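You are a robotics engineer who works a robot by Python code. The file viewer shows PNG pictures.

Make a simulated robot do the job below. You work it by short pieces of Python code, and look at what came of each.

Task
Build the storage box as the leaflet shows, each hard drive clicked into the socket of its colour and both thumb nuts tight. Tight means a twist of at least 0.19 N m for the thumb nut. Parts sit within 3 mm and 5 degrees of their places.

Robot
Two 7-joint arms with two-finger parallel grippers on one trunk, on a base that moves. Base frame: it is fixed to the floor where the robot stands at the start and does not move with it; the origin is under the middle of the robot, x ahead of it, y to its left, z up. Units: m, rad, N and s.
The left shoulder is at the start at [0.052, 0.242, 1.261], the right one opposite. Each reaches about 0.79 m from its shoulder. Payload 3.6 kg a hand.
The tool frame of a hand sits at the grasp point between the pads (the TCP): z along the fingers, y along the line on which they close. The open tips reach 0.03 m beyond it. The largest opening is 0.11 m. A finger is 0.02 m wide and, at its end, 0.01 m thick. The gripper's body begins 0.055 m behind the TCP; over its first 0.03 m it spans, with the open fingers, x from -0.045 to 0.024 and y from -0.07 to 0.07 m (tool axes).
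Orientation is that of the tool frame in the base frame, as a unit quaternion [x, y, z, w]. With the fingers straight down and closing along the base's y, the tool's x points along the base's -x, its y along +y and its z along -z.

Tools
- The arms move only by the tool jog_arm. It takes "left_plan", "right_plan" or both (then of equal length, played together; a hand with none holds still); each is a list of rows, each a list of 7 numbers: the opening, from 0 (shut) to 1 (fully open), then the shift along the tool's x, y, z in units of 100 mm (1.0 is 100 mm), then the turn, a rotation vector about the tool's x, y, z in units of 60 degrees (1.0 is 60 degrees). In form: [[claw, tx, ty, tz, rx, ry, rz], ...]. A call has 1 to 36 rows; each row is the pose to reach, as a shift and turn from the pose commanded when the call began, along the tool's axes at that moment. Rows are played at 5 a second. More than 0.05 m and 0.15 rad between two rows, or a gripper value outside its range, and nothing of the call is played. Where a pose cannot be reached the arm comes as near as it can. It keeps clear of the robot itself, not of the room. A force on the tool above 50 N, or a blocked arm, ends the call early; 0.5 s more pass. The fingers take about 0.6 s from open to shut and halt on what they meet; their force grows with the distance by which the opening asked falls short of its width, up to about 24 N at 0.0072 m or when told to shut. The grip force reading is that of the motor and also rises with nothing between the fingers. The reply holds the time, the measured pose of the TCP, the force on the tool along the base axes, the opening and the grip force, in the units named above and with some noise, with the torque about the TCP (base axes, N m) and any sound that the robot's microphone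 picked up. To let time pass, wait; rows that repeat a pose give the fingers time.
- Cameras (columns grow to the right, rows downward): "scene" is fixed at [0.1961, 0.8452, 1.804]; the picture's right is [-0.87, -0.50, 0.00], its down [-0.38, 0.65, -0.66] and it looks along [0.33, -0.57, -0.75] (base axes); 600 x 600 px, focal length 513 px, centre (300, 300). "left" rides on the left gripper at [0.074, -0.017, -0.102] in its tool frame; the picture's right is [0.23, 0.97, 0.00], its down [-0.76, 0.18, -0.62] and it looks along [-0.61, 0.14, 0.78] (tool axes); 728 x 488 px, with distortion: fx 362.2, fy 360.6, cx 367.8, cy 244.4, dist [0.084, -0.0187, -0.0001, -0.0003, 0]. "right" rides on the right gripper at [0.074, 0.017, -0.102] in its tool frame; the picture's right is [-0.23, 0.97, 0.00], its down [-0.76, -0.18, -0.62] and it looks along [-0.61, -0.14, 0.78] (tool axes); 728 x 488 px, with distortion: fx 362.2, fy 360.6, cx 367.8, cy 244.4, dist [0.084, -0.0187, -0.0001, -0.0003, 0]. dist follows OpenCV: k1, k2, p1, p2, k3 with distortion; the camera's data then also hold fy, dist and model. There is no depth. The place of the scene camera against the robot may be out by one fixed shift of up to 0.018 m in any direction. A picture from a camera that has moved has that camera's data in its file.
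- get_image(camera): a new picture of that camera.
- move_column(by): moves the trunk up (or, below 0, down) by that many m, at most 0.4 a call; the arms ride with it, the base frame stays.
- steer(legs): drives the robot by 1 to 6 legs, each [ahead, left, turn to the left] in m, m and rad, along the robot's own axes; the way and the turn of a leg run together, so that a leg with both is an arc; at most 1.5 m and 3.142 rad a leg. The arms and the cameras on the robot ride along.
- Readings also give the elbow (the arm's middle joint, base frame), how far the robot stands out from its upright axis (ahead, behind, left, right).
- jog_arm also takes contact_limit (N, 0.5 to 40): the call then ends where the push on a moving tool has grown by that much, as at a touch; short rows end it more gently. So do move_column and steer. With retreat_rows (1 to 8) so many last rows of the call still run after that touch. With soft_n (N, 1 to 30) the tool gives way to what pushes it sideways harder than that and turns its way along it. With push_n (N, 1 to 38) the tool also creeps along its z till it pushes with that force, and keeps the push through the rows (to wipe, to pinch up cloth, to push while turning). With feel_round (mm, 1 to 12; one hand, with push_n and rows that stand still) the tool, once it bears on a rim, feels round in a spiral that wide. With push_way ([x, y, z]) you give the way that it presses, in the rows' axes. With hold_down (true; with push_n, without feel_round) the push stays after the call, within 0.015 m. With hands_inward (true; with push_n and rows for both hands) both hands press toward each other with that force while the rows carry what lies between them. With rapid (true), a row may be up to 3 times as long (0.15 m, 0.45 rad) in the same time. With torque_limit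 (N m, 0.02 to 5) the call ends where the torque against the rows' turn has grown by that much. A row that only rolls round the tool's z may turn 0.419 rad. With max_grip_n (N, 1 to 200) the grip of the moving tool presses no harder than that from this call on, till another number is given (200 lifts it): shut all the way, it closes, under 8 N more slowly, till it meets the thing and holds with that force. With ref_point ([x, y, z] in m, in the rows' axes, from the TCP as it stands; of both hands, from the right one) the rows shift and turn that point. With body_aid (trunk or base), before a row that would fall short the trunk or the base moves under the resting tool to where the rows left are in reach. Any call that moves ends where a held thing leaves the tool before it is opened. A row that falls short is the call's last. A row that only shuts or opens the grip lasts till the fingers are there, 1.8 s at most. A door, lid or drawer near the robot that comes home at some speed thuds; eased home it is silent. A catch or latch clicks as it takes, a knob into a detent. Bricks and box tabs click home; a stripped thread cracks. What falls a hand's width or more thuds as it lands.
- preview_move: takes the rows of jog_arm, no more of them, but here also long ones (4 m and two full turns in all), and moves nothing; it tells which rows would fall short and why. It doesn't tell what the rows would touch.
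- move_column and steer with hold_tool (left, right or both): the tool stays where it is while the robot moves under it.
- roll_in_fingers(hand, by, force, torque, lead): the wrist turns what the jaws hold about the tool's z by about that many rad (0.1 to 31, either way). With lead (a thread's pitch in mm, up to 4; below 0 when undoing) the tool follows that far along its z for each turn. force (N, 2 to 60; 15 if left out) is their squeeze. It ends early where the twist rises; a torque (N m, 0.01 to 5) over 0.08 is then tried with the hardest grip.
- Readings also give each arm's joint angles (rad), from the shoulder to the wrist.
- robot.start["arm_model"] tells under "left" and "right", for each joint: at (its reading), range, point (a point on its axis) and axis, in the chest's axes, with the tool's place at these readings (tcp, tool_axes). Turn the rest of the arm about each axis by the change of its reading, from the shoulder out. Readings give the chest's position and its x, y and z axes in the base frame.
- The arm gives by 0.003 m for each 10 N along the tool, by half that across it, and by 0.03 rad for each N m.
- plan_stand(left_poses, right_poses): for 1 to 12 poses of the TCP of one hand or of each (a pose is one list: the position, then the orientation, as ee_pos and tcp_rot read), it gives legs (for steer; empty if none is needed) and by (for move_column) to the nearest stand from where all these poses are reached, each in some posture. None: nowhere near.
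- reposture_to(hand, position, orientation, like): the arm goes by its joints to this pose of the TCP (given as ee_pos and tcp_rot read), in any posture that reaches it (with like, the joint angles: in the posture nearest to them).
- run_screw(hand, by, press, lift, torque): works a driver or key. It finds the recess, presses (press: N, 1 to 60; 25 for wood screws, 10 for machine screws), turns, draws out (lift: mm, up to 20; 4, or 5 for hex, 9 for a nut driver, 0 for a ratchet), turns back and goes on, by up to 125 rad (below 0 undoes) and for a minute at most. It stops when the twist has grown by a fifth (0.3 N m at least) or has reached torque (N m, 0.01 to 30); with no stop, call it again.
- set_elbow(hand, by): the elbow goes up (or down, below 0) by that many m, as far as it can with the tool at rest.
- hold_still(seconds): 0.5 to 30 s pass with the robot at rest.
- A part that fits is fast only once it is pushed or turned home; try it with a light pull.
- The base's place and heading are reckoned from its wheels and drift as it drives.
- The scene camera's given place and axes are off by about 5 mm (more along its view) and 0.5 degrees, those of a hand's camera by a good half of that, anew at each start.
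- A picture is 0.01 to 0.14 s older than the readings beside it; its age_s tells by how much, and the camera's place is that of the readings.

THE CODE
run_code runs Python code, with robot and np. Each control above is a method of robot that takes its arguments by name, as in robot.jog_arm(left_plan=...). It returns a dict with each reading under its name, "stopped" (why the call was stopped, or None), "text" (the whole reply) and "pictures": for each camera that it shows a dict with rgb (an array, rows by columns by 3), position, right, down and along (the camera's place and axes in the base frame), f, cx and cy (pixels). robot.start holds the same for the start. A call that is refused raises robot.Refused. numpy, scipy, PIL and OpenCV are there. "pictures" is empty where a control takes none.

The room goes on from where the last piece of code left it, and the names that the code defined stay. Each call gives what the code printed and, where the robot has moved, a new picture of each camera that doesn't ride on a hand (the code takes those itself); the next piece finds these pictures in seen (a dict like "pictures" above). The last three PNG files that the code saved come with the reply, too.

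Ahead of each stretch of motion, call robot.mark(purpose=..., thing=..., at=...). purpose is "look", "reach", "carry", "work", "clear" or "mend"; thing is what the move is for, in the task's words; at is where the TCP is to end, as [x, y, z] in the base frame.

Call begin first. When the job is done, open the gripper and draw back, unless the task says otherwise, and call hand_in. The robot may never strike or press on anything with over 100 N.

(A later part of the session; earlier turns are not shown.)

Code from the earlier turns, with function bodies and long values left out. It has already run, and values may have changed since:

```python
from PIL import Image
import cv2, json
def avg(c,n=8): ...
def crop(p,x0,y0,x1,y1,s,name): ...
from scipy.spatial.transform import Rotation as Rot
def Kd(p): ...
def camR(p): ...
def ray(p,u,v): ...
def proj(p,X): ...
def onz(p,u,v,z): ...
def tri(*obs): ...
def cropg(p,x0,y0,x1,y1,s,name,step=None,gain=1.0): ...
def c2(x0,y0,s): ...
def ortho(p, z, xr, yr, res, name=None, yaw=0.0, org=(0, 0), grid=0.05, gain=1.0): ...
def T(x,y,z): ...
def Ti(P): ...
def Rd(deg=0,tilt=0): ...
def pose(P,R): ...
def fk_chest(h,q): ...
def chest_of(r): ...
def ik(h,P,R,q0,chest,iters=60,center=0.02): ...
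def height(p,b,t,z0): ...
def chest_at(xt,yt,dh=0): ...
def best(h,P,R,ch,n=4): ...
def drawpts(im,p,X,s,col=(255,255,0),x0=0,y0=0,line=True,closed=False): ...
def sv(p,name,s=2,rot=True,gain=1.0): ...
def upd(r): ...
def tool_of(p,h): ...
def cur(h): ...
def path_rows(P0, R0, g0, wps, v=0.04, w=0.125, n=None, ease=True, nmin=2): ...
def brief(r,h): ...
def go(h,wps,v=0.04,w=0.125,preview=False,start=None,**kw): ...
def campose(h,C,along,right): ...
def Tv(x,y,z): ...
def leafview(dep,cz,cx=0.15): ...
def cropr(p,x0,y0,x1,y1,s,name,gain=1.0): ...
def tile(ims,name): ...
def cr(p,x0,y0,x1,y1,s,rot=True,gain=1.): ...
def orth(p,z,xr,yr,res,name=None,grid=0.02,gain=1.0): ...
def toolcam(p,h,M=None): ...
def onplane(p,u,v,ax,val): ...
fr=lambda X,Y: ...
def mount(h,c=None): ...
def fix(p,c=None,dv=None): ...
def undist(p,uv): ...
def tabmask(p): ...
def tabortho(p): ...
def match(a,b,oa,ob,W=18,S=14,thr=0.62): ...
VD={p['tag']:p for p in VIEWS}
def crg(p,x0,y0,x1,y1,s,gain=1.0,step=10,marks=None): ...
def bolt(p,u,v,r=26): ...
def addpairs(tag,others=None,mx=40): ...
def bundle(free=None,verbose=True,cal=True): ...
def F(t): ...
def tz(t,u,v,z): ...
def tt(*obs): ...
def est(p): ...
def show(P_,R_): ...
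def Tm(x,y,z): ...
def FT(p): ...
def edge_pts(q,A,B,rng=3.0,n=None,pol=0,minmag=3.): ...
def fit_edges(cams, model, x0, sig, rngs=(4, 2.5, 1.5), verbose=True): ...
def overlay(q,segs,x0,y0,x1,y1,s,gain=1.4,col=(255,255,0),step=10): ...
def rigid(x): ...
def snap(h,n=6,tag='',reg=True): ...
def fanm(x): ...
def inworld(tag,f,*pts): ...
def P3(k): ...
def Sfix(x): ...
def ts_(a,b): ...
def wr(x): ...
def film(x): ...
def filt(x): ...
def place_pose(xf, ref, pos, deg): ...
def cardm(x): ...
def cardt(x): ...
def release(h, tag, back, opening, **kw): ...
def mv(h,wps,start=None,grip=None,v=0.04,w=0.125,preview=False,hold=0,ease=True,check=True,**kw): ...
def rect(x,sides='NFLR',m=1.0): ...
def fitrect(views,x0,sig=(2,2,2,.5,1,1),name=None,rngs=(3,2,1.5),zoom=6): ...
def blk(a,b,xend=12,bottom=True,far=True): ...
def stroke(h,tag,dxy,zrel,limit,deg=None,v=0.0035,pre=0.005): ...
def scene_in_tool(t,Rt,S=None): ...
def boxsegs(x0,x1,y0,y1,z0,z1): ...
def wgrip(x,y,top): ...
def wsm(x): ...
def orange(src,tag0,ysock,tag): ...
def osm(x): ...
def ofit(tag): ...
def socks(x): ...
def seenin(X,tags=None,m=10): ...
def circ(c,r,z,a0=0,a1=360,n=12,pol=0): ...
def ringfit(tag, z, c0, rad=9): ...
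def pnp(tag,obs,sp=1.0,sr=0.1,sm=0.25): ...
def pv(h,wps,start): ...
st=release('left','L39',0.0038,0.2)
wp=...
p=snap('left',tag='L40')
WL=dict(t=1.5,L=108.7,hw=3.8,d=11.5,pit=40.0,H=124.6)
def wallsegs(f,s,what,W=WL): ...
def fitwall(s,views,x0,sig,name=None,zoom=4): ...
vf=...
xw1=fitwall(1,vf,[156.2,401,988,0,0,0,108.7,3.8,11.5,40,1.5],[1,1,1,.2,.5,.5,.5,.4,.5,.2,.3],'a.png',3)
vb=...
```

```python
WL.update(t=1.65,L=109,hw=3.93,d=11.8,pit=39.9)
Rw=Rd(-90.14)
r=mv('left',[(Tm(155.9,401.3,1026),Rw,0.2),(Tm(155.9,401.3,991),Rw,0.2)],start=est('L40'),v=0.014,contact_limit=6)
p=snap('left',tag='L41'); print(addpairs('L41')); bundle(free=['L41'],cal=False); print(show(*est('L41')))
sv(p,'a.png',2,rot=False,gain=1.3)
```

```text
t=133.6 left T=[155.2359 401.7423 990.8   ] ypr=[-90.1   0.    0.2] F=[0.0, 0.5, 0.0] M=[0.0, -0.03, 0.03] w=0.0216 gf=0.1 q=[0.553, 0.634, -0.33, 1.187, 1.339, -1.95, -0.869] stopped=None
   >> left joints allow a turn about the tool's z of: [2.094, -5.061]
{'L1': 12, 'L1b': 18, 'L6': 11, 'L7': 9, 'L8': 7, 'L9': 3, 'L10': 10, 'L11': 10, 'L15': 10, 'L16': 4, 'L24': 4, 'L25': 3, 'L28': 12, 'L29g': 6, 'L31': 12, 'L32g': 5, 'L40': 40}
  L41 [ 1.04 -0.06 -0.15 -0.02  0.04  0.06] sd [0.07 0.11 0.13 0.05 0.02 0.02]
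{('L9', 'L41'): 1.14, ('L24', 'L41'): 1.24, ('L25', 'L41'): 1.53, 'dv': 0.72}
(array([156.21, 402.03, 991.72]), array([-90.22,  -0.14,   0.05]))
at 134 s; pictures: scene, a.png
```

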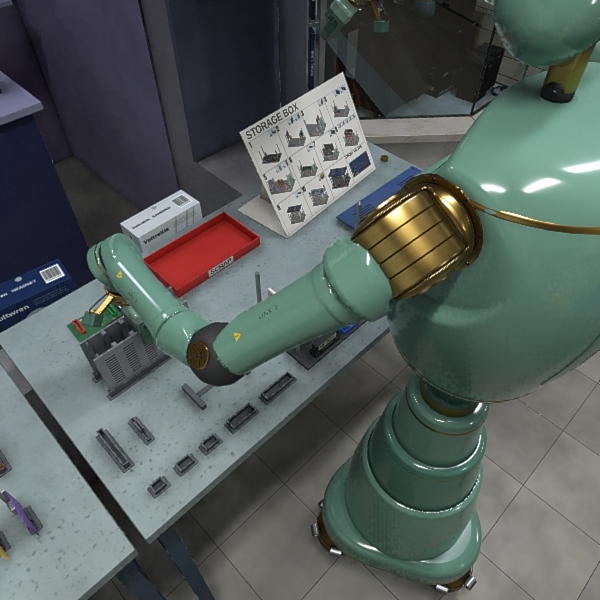

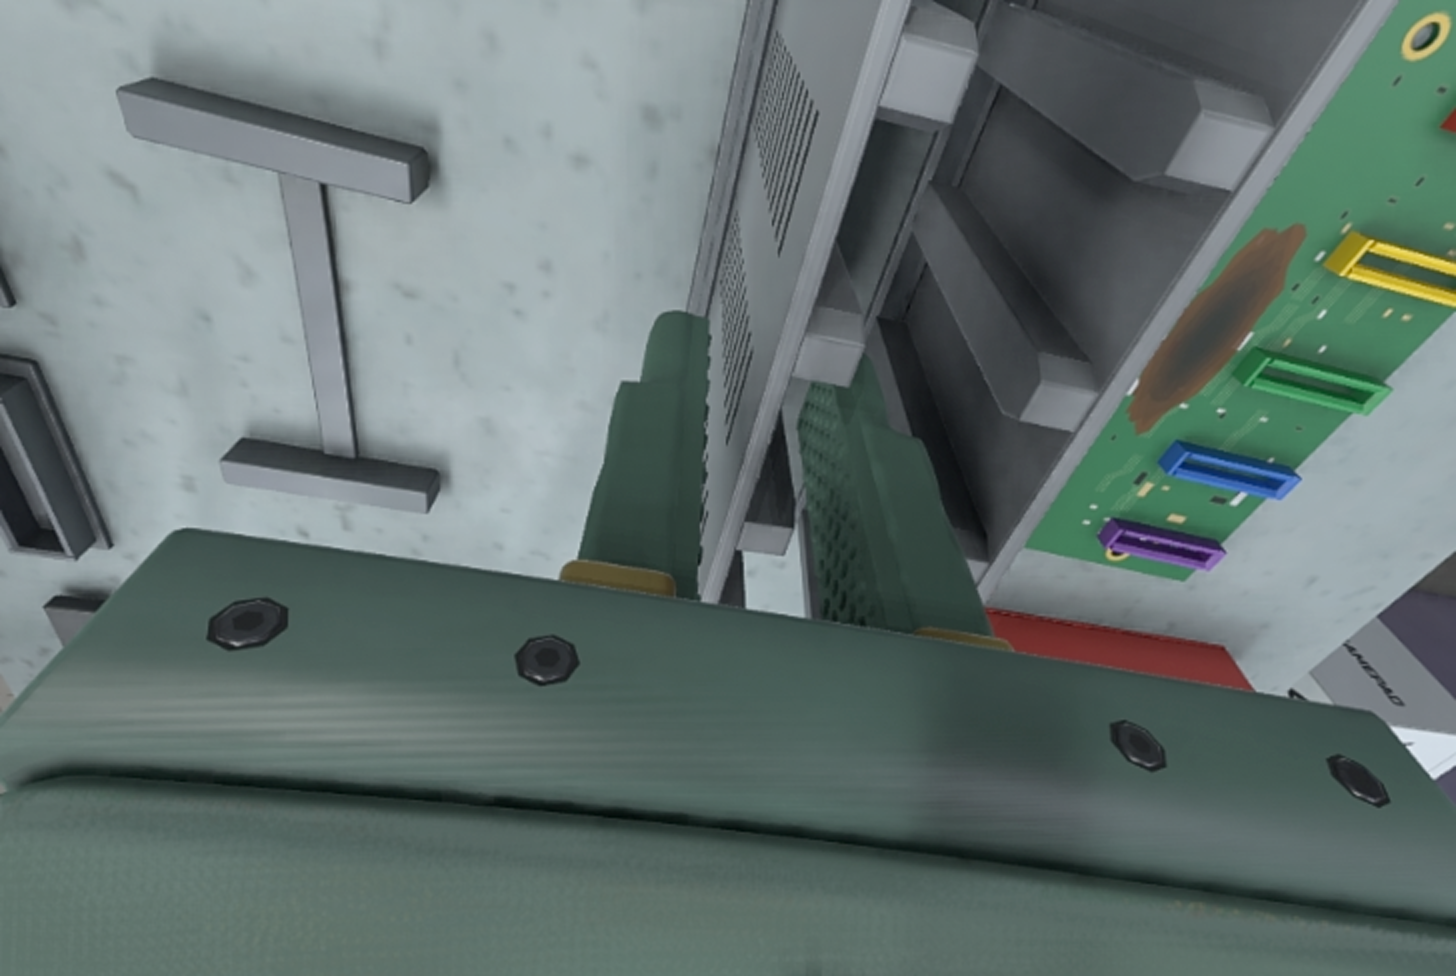

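```python
r=mv('left',[],grip=0.0)
p=snap('left',tag='L41g'); print(addpairs('L41g')); bundle(free=['L41g'],cal=False); print(show(*est('L41g')))
assert 0.001<r['left_width']<0.005
robot.mark(purpose='carry',thing='cage wall',at=[float(v) for v in Tm(-41.3,22,999.5)])
Pg=Ti(est('L41g')[0])*1000
r=mv('left',[(Tm(Pg[0],Pg[1],1025),Rw,0)],start=est('L41g'),v=0.012,contact_limit=12)
assert not r['stopped']
Rw=Rd(-90.1)
r=mv('left',[(Tm(150,330,1095),Rw,0),(Tm(135,90,1130),Rw,0),(Tm(100,22,1135),Rw,0),(Tm(-20,22,1135),Rw,0),(Tm(-41.3,22,1110),Rw,0),(Tm(-41.3,22,1079),Rw,0)],v=0.035)
p=snap('left',tag='L42'); print(addpairs('L42')); bundle(free=['L42'],cal=False); print(show(*est('L42')))
sv(VD['L41g'],'b.png',2,rot=False,gain=1.3)
sv(p,'a.png',2,rot=False,gain=1.3)
```

```text
t=134.1 left T=[156.6059 402.8254 989.6   ] ypr=[-90.    0.3  -0.8] F=[-3.4, -0.6, 1.6] M=[0.12, 0.31, -0.05] w=0.0039 gf=23.8 q=[0.562, 0.628, -0.337, 1.173, 1.34, -1.963, -0.86] stopped=None
   >> left joints allow a turn about the tool's z of: [2.094, -5.061]
{'L1': 17, 'L1b': 28, 'L0': 5, 'L6': 14, 'L7': 8, 'L8': 7, 'L9': 3, 'L10': 14, 'L11': 12, 'L15': 18, 'L16': 10, 'L24': 4, 'L25': 3, 'L28': 18, 'L29g': 9, 'L31': 14, 'L32g': 5, 'L34': 5, 'L40': 40, 'L41': 40}
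  L41g [-0.1  -0.54  0.22 -0.08 -0.    0.12] sd [0.06 0.1  0.11 0.05 0.02 0.01]
{('L9', 'L41g'): 1.13, ('L24', 'L41g'): 1.25, ('L25', 'L41g'): 1.53, 'dv': 0.81}
(array([154.99, 401.99, 990.49]), array([-90.02,   0.11,  -0.64]))
t=135.9 left T=[ 157.6239  402.8857 1024.8   ] ypr=[-90.    0.4   0.4] F=[-0.2, 0.1, -1.5] M=[-0.02, 0.04, 0.0] w=0.0038 gf=24.4 q=[0.565, 0.67, -0.321, 1.283, 1.431, -2.073, -0.759] stopped=None
   >> left joints allow a turn about the tool's z of: [2.269, -5.236]
t=140.2 left T=[ -40.9629   20.5789 1072.7   ] ypr=[-89.9   0.3   0.8] F=[0.7, -0.6, -1.2] M=[0.01, -0.01, 0.03] w=0.0038 gf=24.1 q=[0.817, 0.337, -1.279, 2.065, 1.799, -2.4, 0.899] stopped=None
   >> left joints allow a turn about the tool's z of: [4.014, -2.094]
{'L1': 29, 'L1b': 29, 'R1': 40, 'L2': 40, 'L3': 6, 'L4': 13, 'L0': 23, 'L8': 40, 'L9': 40, 'L12': 13, 'L13': 6, 'L15': 32, 'L18': 26, 'L19': 10, 'L20': 6, 'L22': 10, 'L23': 4, 'L29': 30, 'L30': 7, 'L32': 40, 'L33': 21, 'L36': 10}
  L42 [-0.13 -1.04 -0.48 -0.02  0.   -0.02] sd [0.18 0.16 0.21 0.03 0.04 0.02]
{('L3', 'L42'): 1.16, 'dv': 0.69}
(array([ -42.1 ,   20.1 , 1074.76]), array([-89.93,   0.19,   0.72]))
at 140 s; pictures: scene, b.png, a.png
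```

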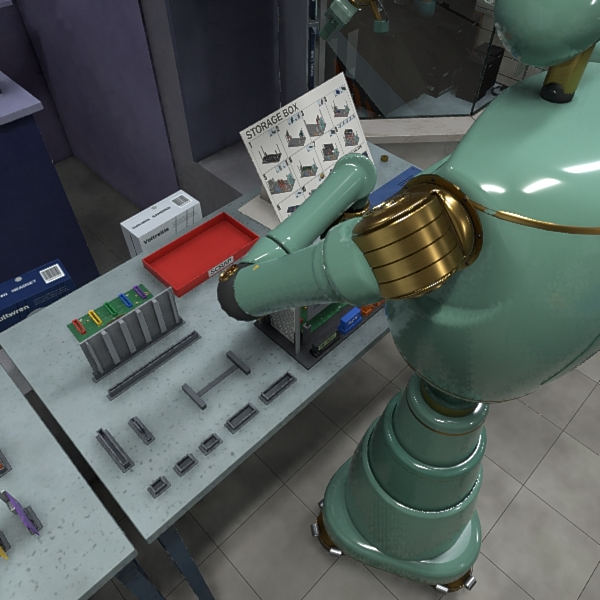

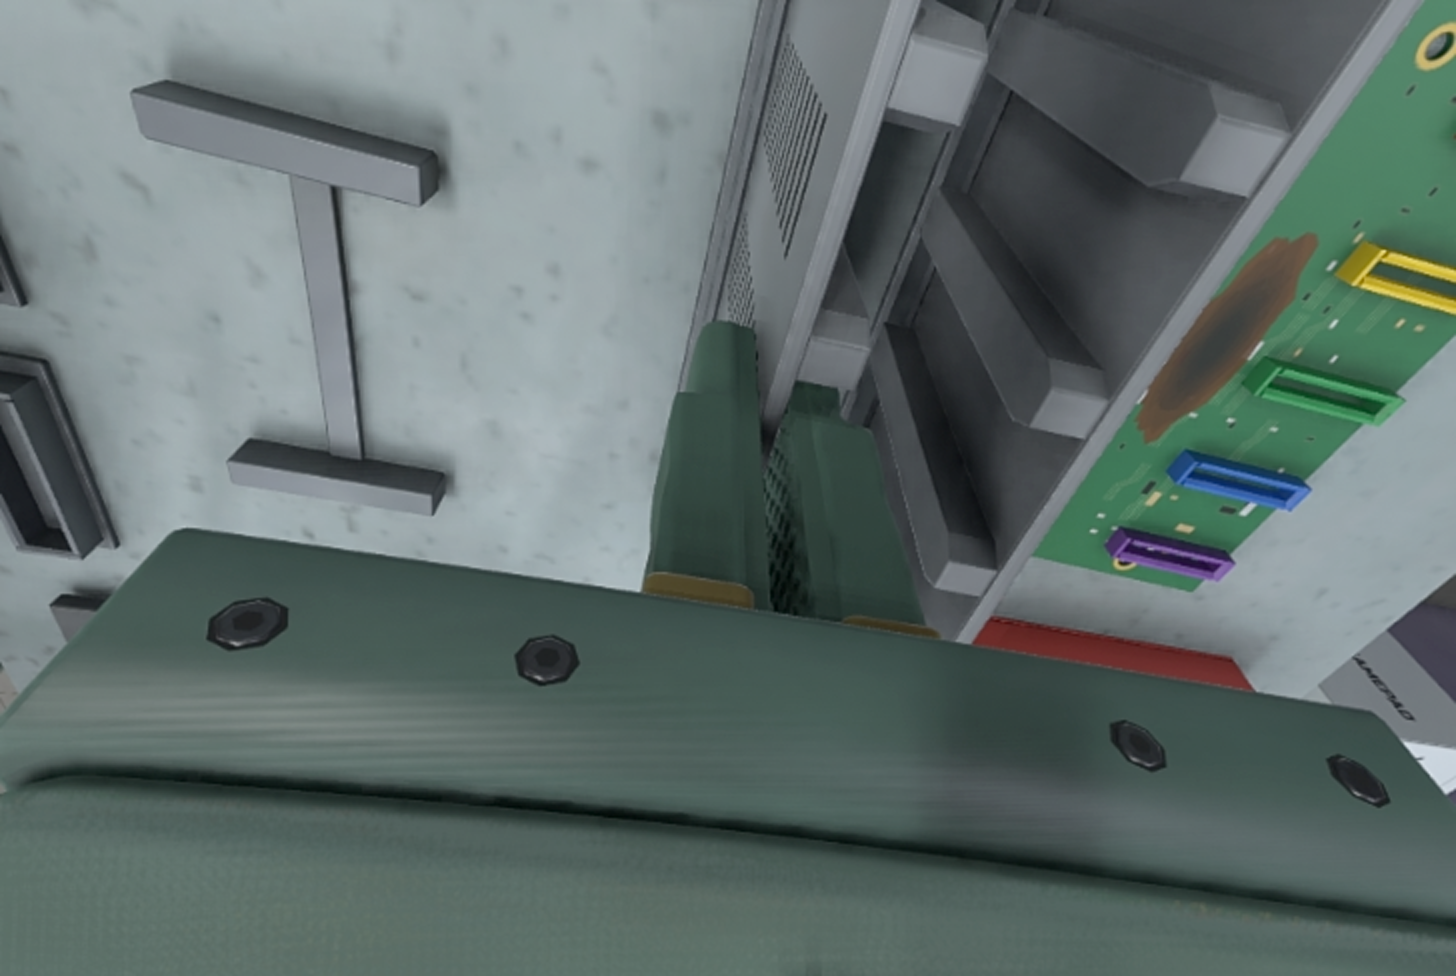

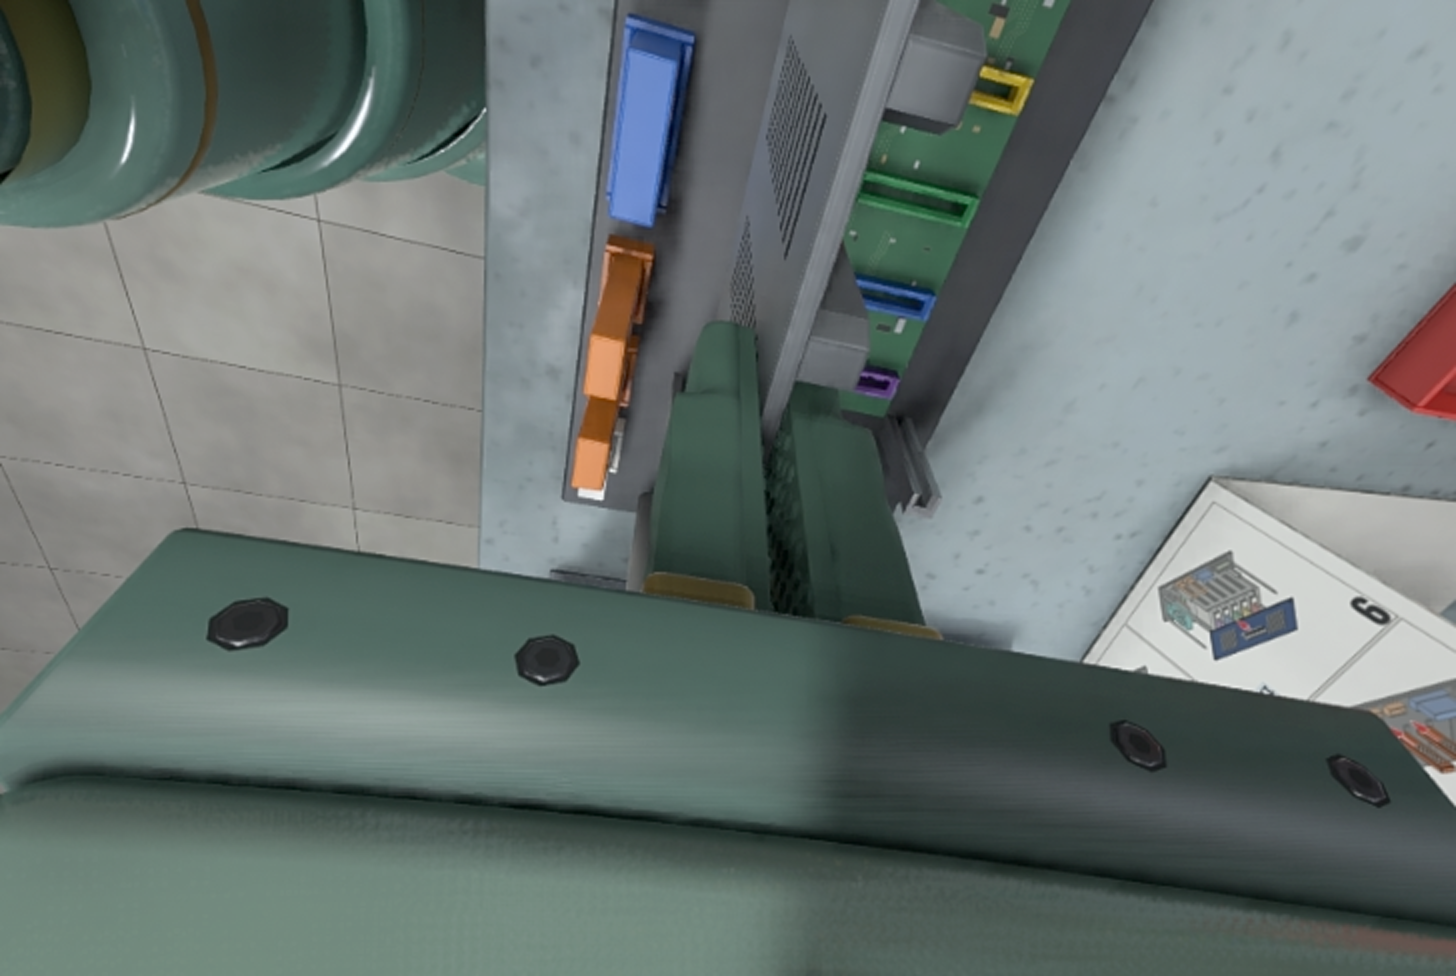

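```python
tile([crg(F(t),345,0,475,175,5,1.6) for t in ('L41','L41g','L42')],'a.png')
tile([crg(F('L6'),105,155,265,270,7,1.3)],'b.png')
```

```text
at 140 s; pictures: a.png, b.png
```

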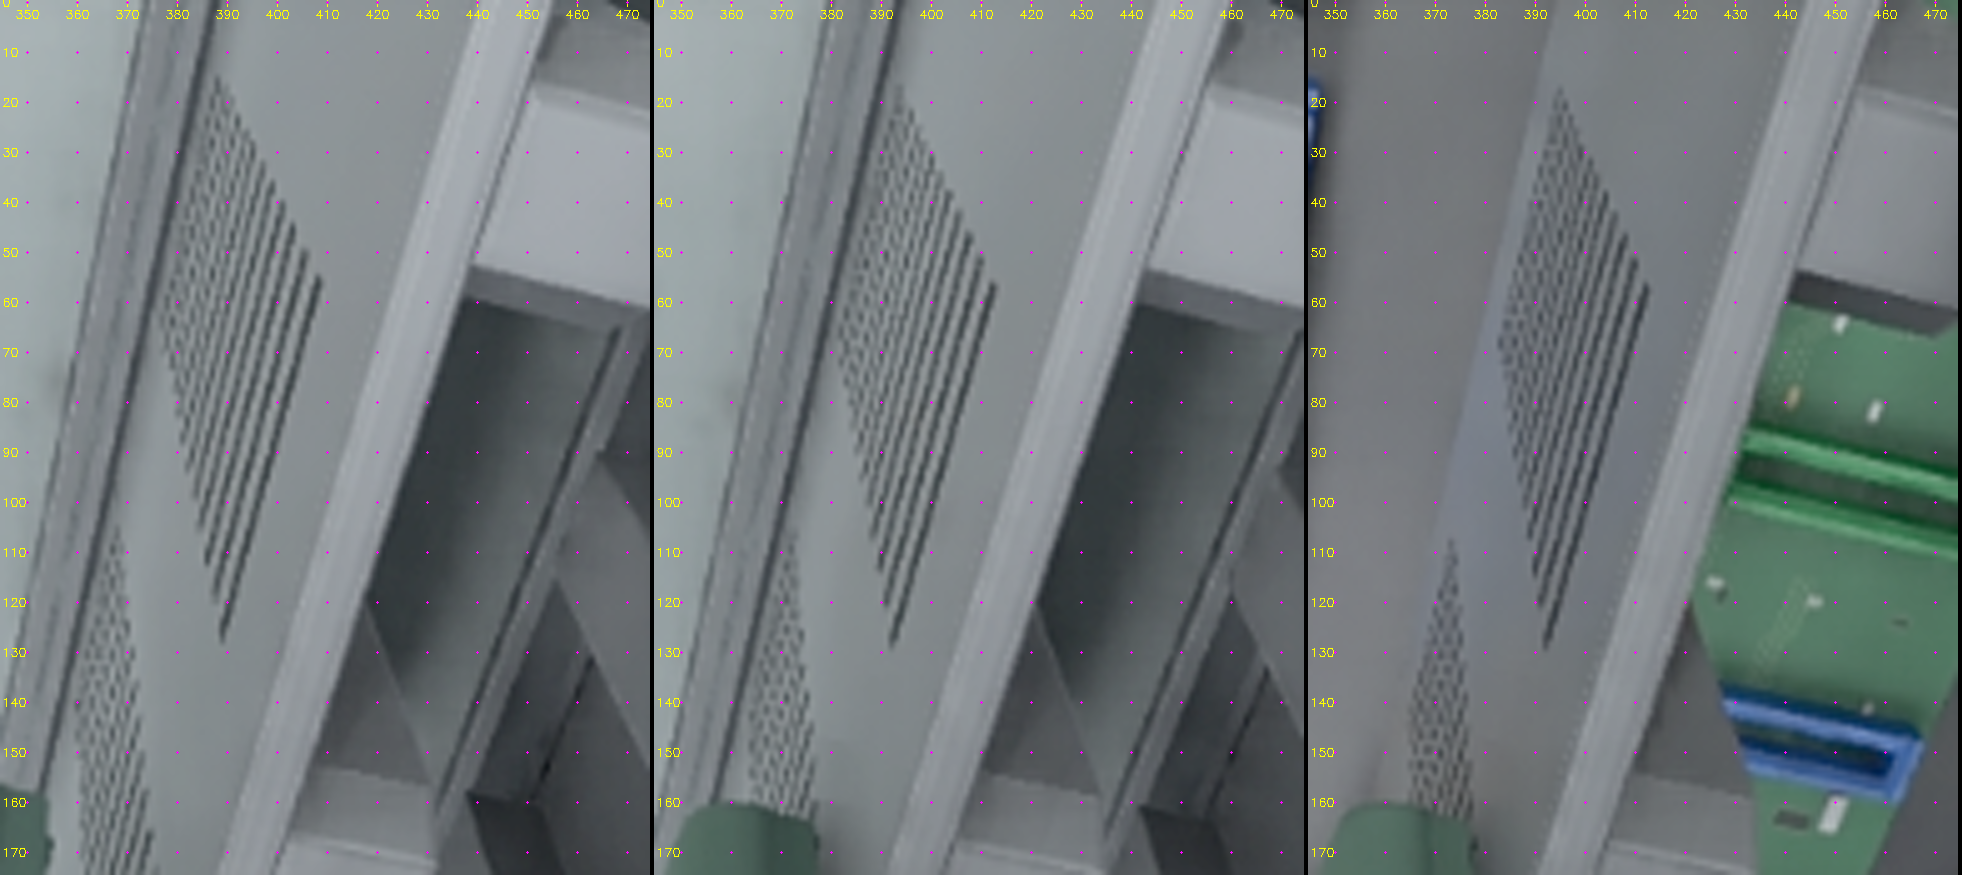

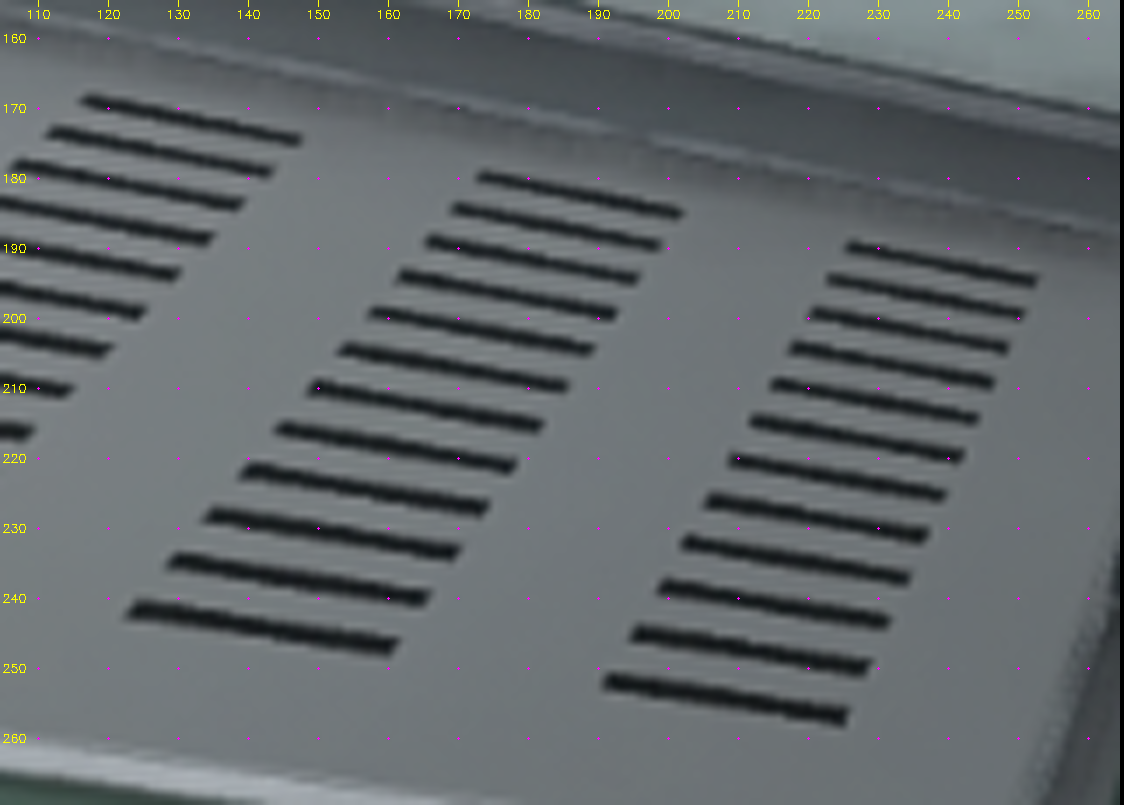

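```python
V=[tt(('L6',*a),('L41',*b)) for a,b in [((202.2,185.1),(387.8,14.5)),((161,247),(408.5,54.5)),((122.8,241.6),(388.7,128)),((147.5,174.6),(367.6,105.5))]]
for v_ in V: print(v_)
f=wr(xw1[:6]); loc=[Rot.from_rotvec(np.radians(xw1[3:6])).inv().apply(v_[0]-xw1[:3]) for v_ in V]; print(np.round(loc,2))
# in-hand fit
q=F('L42')
g=cv2.GaussianBlur(q['rgb'].astype(float),(0,0),0.8)
c=q['rgb'][0:170,345:420].astype(float); c=np.clip((c-c.mean((0,1)))*5+128,0,255).astype(np.uint8)
Image.fromarray(crg({'rgb':np.pad(c,((0,0),(345,0),(0,0)))},345,0,420,170,6)).save('a.png')
def wmodel(x,s=1,k='L42'):
    f=wr(x); S=wallsegs(f,s,[('out',13,60),('in',28,52),('rib',1.5,'+-f'),('rib',.5,'+-f')])
    S.append((f(-s*WL['t'],25,-124.9),f(-s*WL['t'],58,-124.9)))
    return {k:S}
x=fit_edges({'L42':q},wmodel,[-42.1,19.4,1072.5,0,0.7,0],[1,1,1,.5,1,.5],(4,2.5,1.5))
Image.fromarray(overlay(q,wmodel(x)['L42'],345,0,510,210,5)).save('b.png')
f=wr(x); print('bottom ends',[(Ti(f(0,y,-124.9))*1000).round(2) for y in (109,0,-109)])
for l,uv in zip(loc,[(395.2,16.5),(412.6,56),(392.2,129.7),(373.3,107)]): print(proj(q,np.array([f(*l)]))[0].round(1),uv)
```

```text
(array([150.6, 452. , 893.7]), [0.2, 0.2])
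(array([152.9, 452.2, 971.6]), [0.1, 0.1])
(array([152.9, 430.1, 971.8]), [0.0, 0.0])
(array([150.7, 411.4, 893.4]), [0.4, 0.4])
[[ -5.34  50.36 -94.77]
 [ -3.08  50.76 -16.87]
 [ -3.03  28.66 -16.61]
 [ -5.14   9.76 -94.96]]
fit [ -41.97   19.57 1072.38    0.07    0.22    0.01] sd [0.1  0.04 0.19 0.38 0.76 0.16] 
  res [(25, 0.26), (24, -0.62), (10, 0.0), (9, -0.02), (7, -0.03), (7, 0.79), (7, -0.01), (5, -0.12), None]
bottom ends [array([-42.46, 128.71, 947.61]), array([-42.44,  19.71, 947.48]), array([-42.41, -89.29, 947.36])]
[385.9  15.3] (395.2, 16.5)
[409.7  55.6] (412.6, 56)
[389.6 129.1] (392.2, 129.7)
[366.  106.1] (373.3, 107)
at 140 s; pictures: a.png, b.png
```

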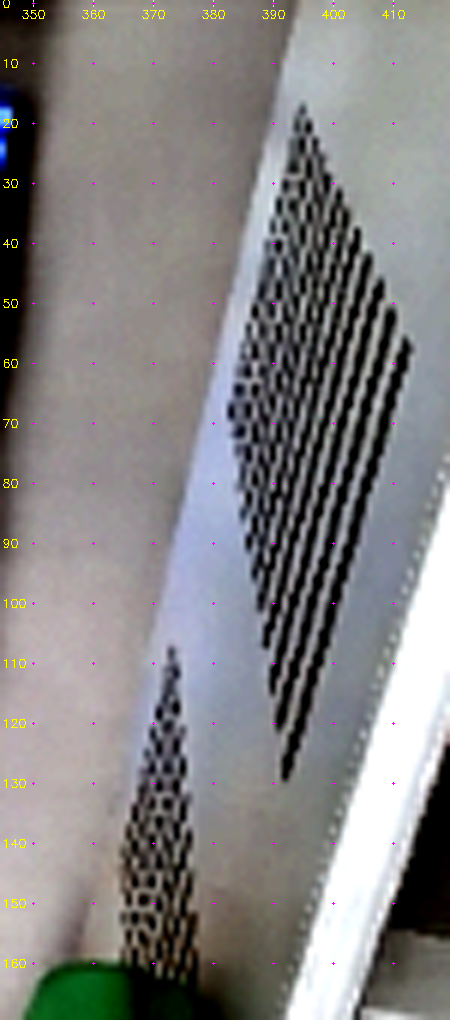

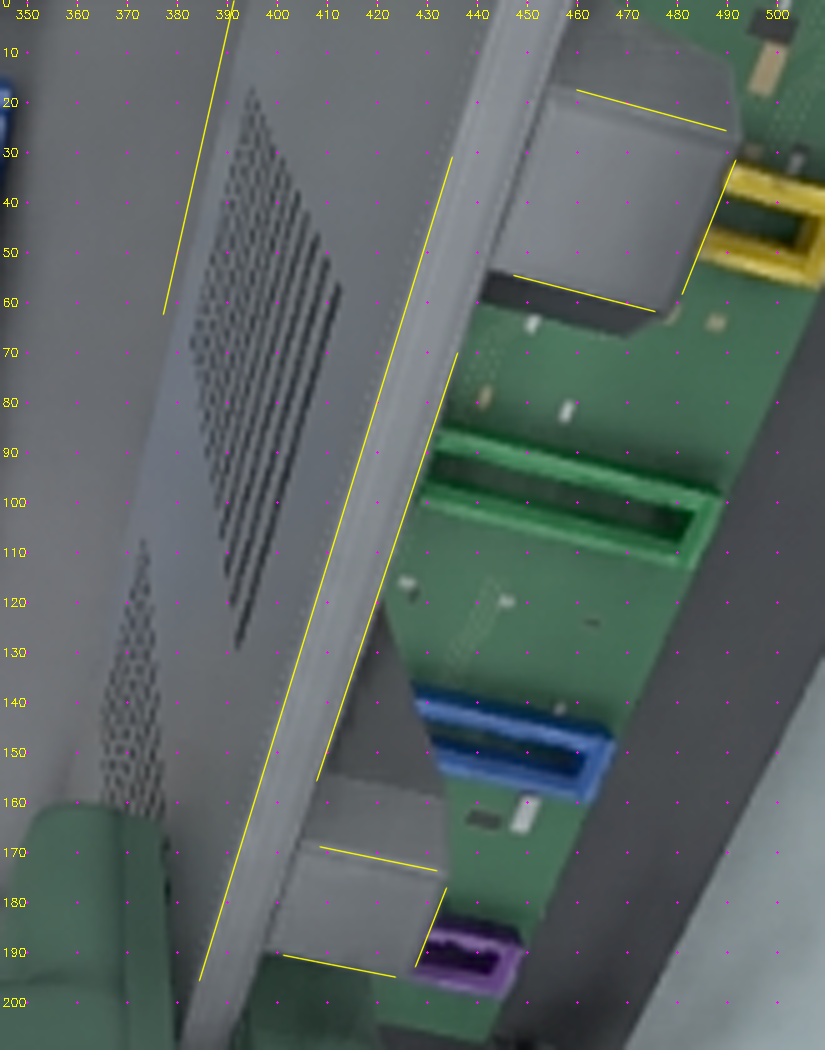

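```python
print('bottom edge',[tz('L42',*uv,.9476) for uv in [(393.6,0),(381,55),(369.5,105)]])
print('vents',tz('L42',395.2,16.5,.9776),tz('L42',373.3,107,.9776),tz('L42',412.6,56,1.0555),tz('L42',392.2,129.7,1.0557))
print('top edge out',[tz('L42',*uv,1.072) for uv in [(443.8,0),(419,80),(383,200)]],'in',[tz('L42',*uv,1.072) for uv in [(458,0),(432.5,80),(393,200)]])
print('ribs',[tz('L42',*uv,1.0724) for uv in [(479.5,62.5),(493,27),(427.5,196),(434.5,174)]])
print('L41 vents',[tz('L41',*uv,z) for uv,z in [((387.8,14.5),.8937),((367.6,105.5),.8937),((408.5,54.5),.9716),((388.7,128),.9718)]])
print('L41 ribs',[tz('L41',*uv,.9884) for uv in [(438.3,52.3)]],[tz('L42',*uv,1.0724) for uv in [(442.5,53.3)]])
print('FL slot', [tz('L36',*uv,.8718) for uv in [(607.3,29.8),(602,40.3),(595,51),(589.5,59.5)]],[tz('L37',*uv,.8718) for uv in [(689.2,64),(680.3,76.2),(669.5,89),(661.3,100.3)]])
print('FL top', [tz('L36',*uv,.9352) for uv in [(697.8,59.3),(693.3,65),(674,91),(669.5,96.7),(692,101.5),(697,102.8)]])
```

```text
bottom edge [array([-42.9,  73.9, 947.6]), array([-42.9,  48.7, 947.6]), array([-42.9,  21.3, 947.6])]
vents [-43.4  70.5 977.6] [-43.6  29.9 977.6] [ -44.3   70.4 1055.5] [ -44.1   48.2 1055.7]
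top edge out [array([ -43.7,   85.6, 1072. ]), array([ -43.7,   68.3, 1072. ]), array([ -43.5,   30.6, 1072. ])] in [array([ -40.4,   86.3, 1072. ]), array([ -40.3,   69. , 1072. ]), array([ -40.3,   31.3, 1072. ])]
ribs [array([ -30.1,   75.5, 1072.4]), array([ -30.3,   83.2, 1072.4]), array([ -29.8,   35.5, 1072.4]), array([ -30.3,   43.5, 1072.4])]
L41 vents [array([150.6, 451.8, 893.7]), array([150.6, 411.1, 893.7]), array([152.9, 452.3, 971.6]), array([152.9, 430.1, 971.8])]
L41 ribs [array([157.5, 457.3, 988.4])] [array([ -40.1,   75.5, 1072.4])]
FL slot [array([-47.9, 123.9, 871.8]), array([-43.4, 124.3, 871.8]), array([-38.6, 123.9, 871.8]), array([-34.6, 123.6, 871.8])] [array([-47.7, 123.7, 871.8]), array([-43.5, 123.9, 871.8]), array([-38.9, 123.5, 871.8]), array([-34.6, 123.6, 871.8])]
FL top [array([-47.7, 123.7, 935.2]), array([-45.8, 123.6, 935.2]), array([-36.8, 123.7, 935.2]), array([-34.7, 123.6, 935.2]), array([-34.7, 133.1, 935.2]), array([-34.7, 135.3, 935.2])]
at 140 s; pictures: none, as the robot has not moved
```

```python
def rotT(rx=0,ry=0,rz=0): return Rot.from_rotvec(Tv(*np.radians([rx,ry,rz])))
Pc,Rc_=est('L42'); Rt=rotT(-0.15,0.47,-0.05)*Rc_; print(show(Pc,Rt))
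robot.mark(purpose='work',thing='cage wall',at=[float(v) for v in Tm(-41.4,21.7,999.1)])
r=mv('left',[(Tm(-41.4,21.7,1069),Rt,0),(Tm(-41.4,21.7,996.5),Rt,0)],start=(Pc,Rc_),v=0.005,contact_limit=8)
p=snap('left',tag='L43'); print(addpairs('L43')); bundle(free=['L43'],cal=False); print(show(*est('L43')))
sv(p,'a.png',2,rot=False,gain=1.3)
```

```text
(array([ -42.1 ,   20.1 , 1074.76]), array([-89.98,   0.04,   0.25]))
t=142.0 left T=[ -39.16     21.9824 1057.5   ] ypr=[-89.9  -0.2   0. ] F=[-0.7, 0.3, -0.1] M=[-0.04, 0.13, 0.02] w=0.0038 gf=24.3 q=[0.749, 0.339, -1.243, 2.03, 1.73, -2.375, 0.812] stopped=stopped in row 7 (left hand): the force on the tool changed by as much as was asked; the commanded pose now lies on the row's line, as far along as the tool got
   >> left joints allow a turn about the tool's z of: [3.84, -2.269] | stopped in row 7 (left hand): the force on the tool changed by as much as was asked; the commanded pose now lies on the row's line, as far along as the tool got
{'L1': 28, 'L1b': 27, 'R1': 40, 'L2': 40, 'L3': 6, 'L4': 11, 'L0': 23, 'L8': 40, 'L9': 40, 'L12': 13, 'L13': 5, 'L15': 32, 'L18': 26, 'L19': 10, 'L20': 6, 'L22': 10, 'L23': 4, 'L29': 26, 'L30': 8, 'L32': 40, 'L33': 21, 'L36': 10, 'L42': 40}
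  L43 [-0.72 -0.66  0.08  0.11  0.06  0.  ] sd [0.16 0.14 0.18 0.03 0.03 0.02]
{('L3', 'L43'): 1.2, 'dv': 0.86}
(array([ -40.11,   22.  , 1057.67]), array([-90.  ,  -0.16,  -0.17]))
at 142 s; pictures: scene, a.png
```

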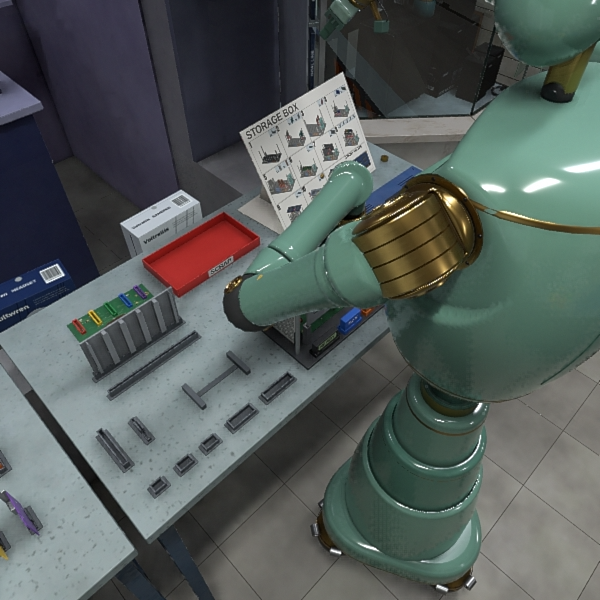

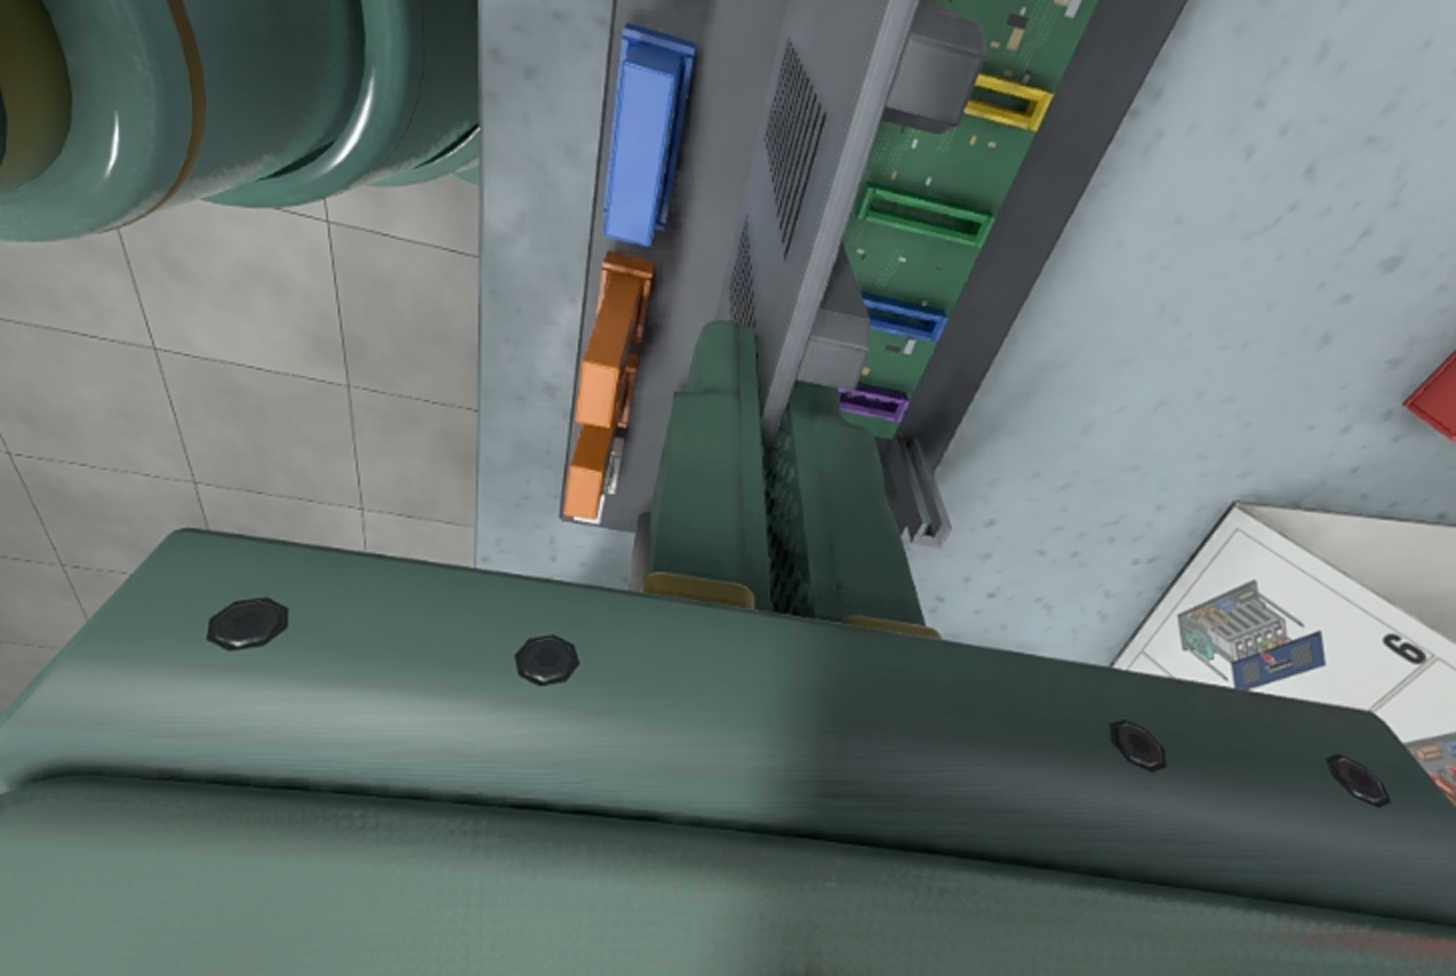

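```python
q=F('L43')
c=q['rgb'][0:170,345:420].astype(float); c=np.clip((c-c.mean((0,1)))*5+128,0,255).astype(np.uint8)
tile([crg({'rgb':np.pad(c,((0,0),(345,0),(0,0)))},345,0,420,170,6),crg(F('L43'),345,0,510,210,5,1.5)],'a.png')
ps=avg('scene',6); Image.fromarray(crg(ps,240,280,400,380,8,1.5)).save('b.png')
pr=avg('right',4); sv(pr,'c.png',2,rot=False,gain=1.2)
```

```text
at 142 s; pictures: a.png, b.png, c.png
```

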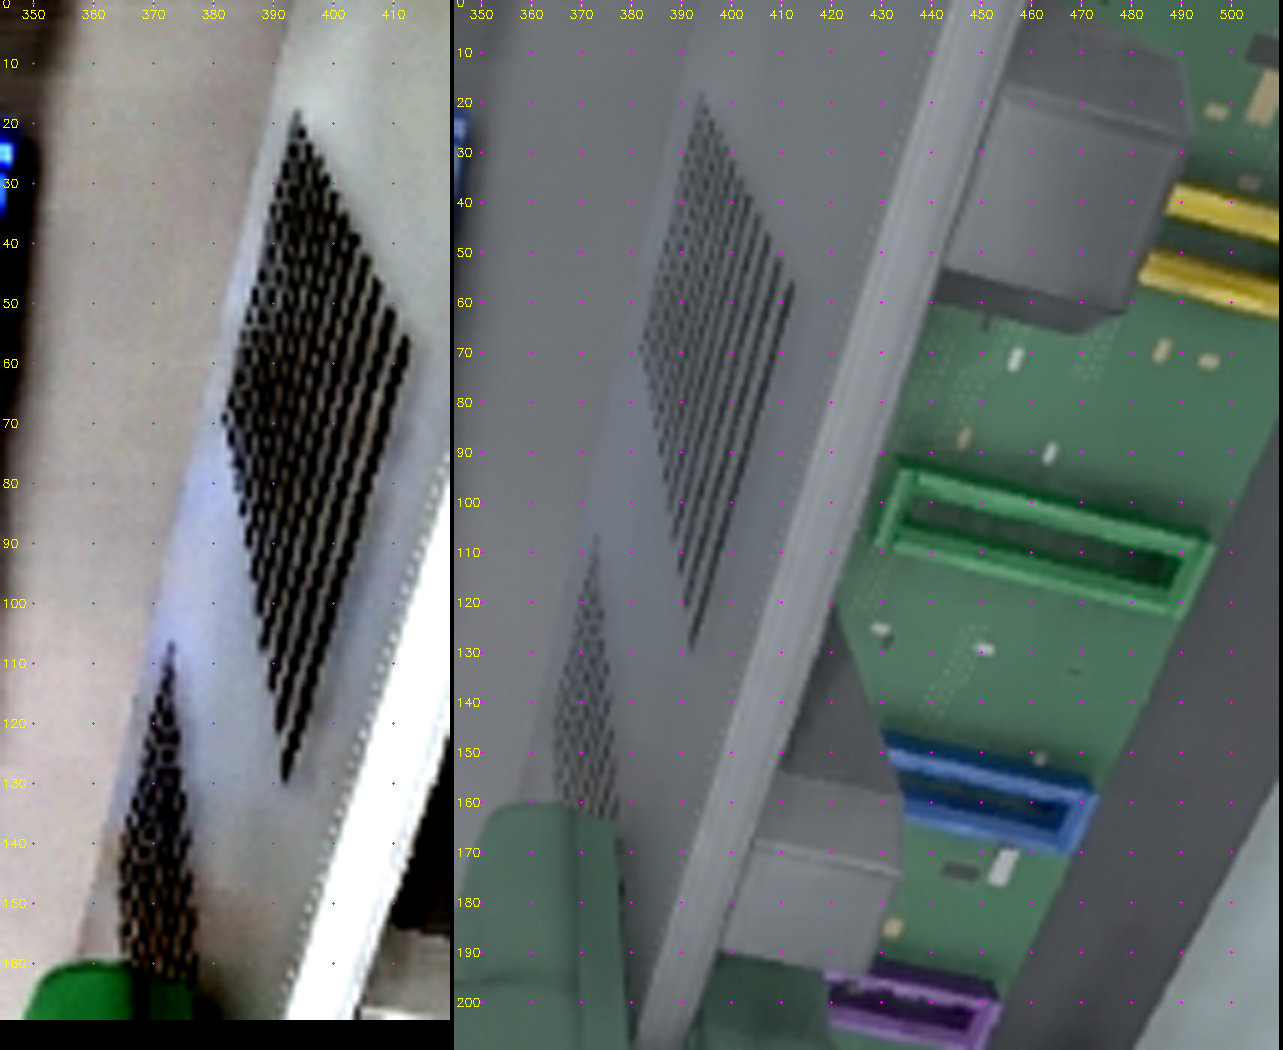

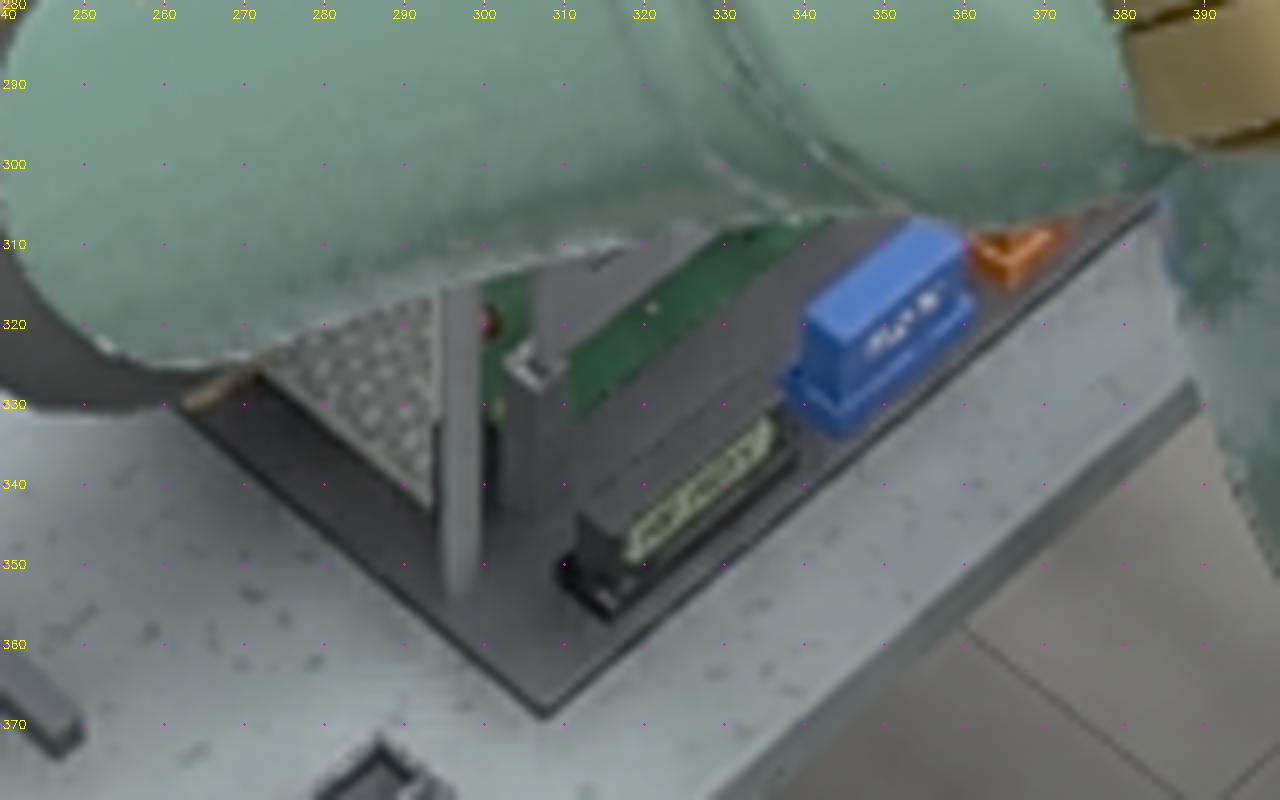

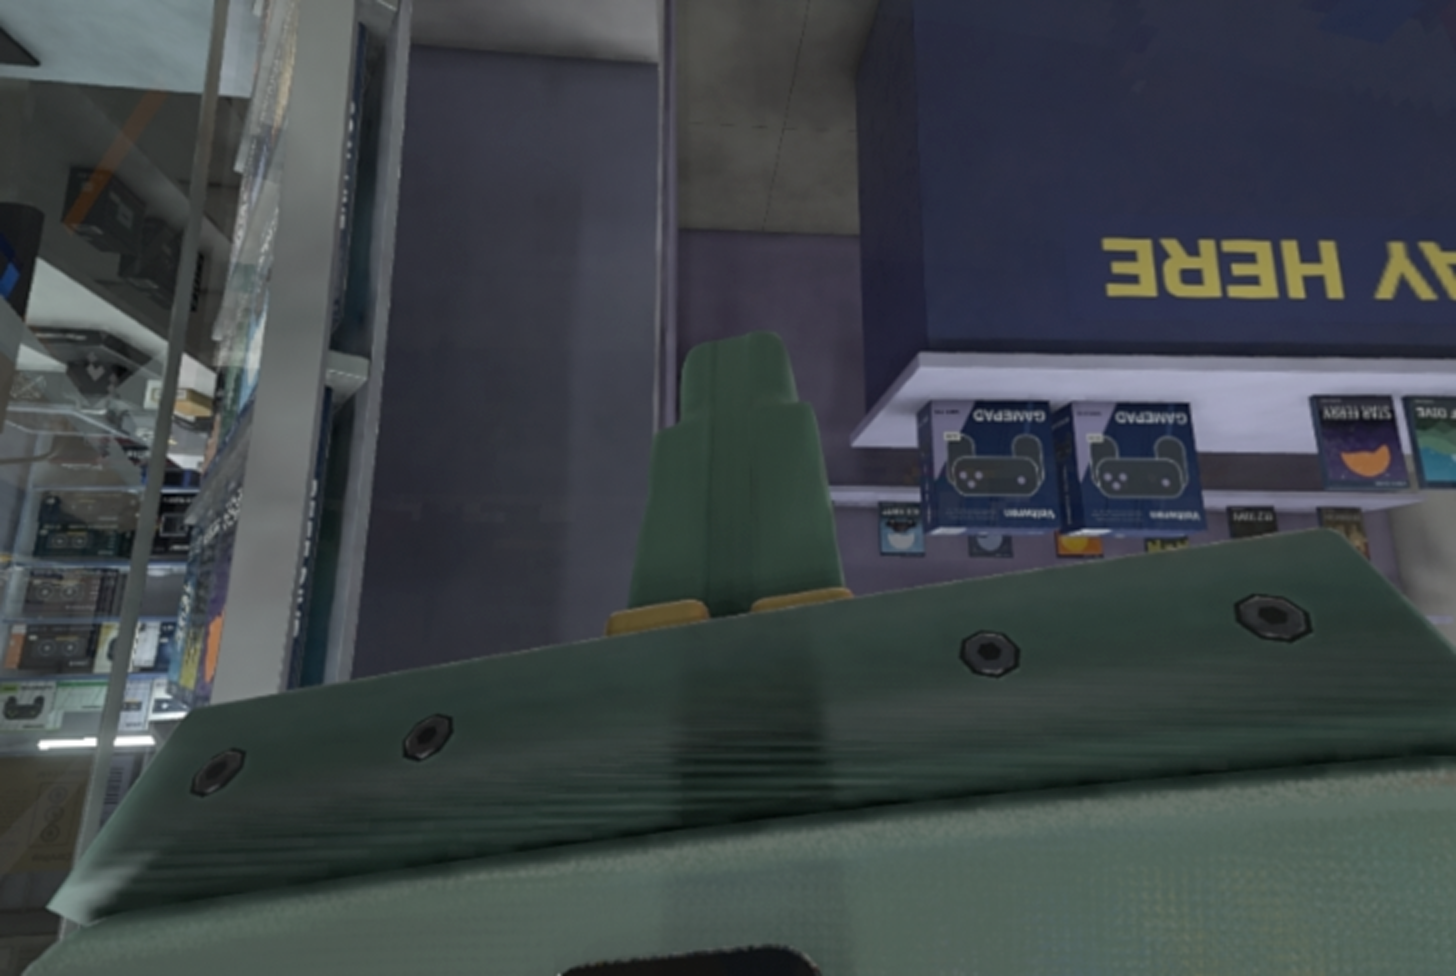

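```python
print('bottom edge',[tz('L43',*uv,.9305) for uv in [(393,0),(380.5,55),(369,105)]])
Pc,Rc_=est('L43')
r=mv('left',[(Tm(-41.3,21.9,1055),Rt,0),(Tm(-41.3,21.9,996.5),Rt,0)],start=(Pc,Rc_),v=0.004,contact_limit=10)
p=snap('left',tag='L44'); print(addpairs('L44')); bundle(free=['L44'],cal=False); print(show(*est('L44')))
sv(p,'a.png',2,rot=False,gain=1.3)
```

```text
bottom edge [array([-43.1,  75. , 930.5]), array([-43.1,  49.8, 930.5]), array([-43.1,  22.3, 930.5])]
t=145.6 left T=[-40.5903  21.9173 997.6   ] ypr=[-90.1   0.4   0.4] F=[-2.1, 1.1, 8.7] M=[0.36, 0.16, -0.01] w=0.0038 gf=24.1 q=[0.593, 0.319, -1.222, 1.908, 1.445, -2.232, 0.583] stopped=None
   >> left joints allow a turn about the tool's z of: [3.491, -2.793]
{'L1': 14, 'L1b': 12, 'R1': 40, 'L2': 24, 'L3': 6, 'L4': 4, 'L0': 23, 'L8': 40, 'L9': 38, 'L12': 8, 'L13': 4, 'L15': 28, 'L18': 26, 'L19': 10, 'L20': 6, 'L22': 10, 'L23': 4, 'L29': 11, 'L32': 35, 'L33': 19, 'L36': 5, 'L42': 40, 'L43': 40}
  L44 [ 0.29  0.36 -0.2   0.03 -0.11  0.05] sd [0.15 0.13 0.2  0.03 0.04 0.03]
{('L3', 'L44'): 1.23, ('L4', 'L44'): 1.15, 'dv': 0.71}
(array([-41.83,  22.15, 998.67]), array([-90.1 ,   0.48,   0.46]))
at 146 s; pictures: scene, a.png
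```

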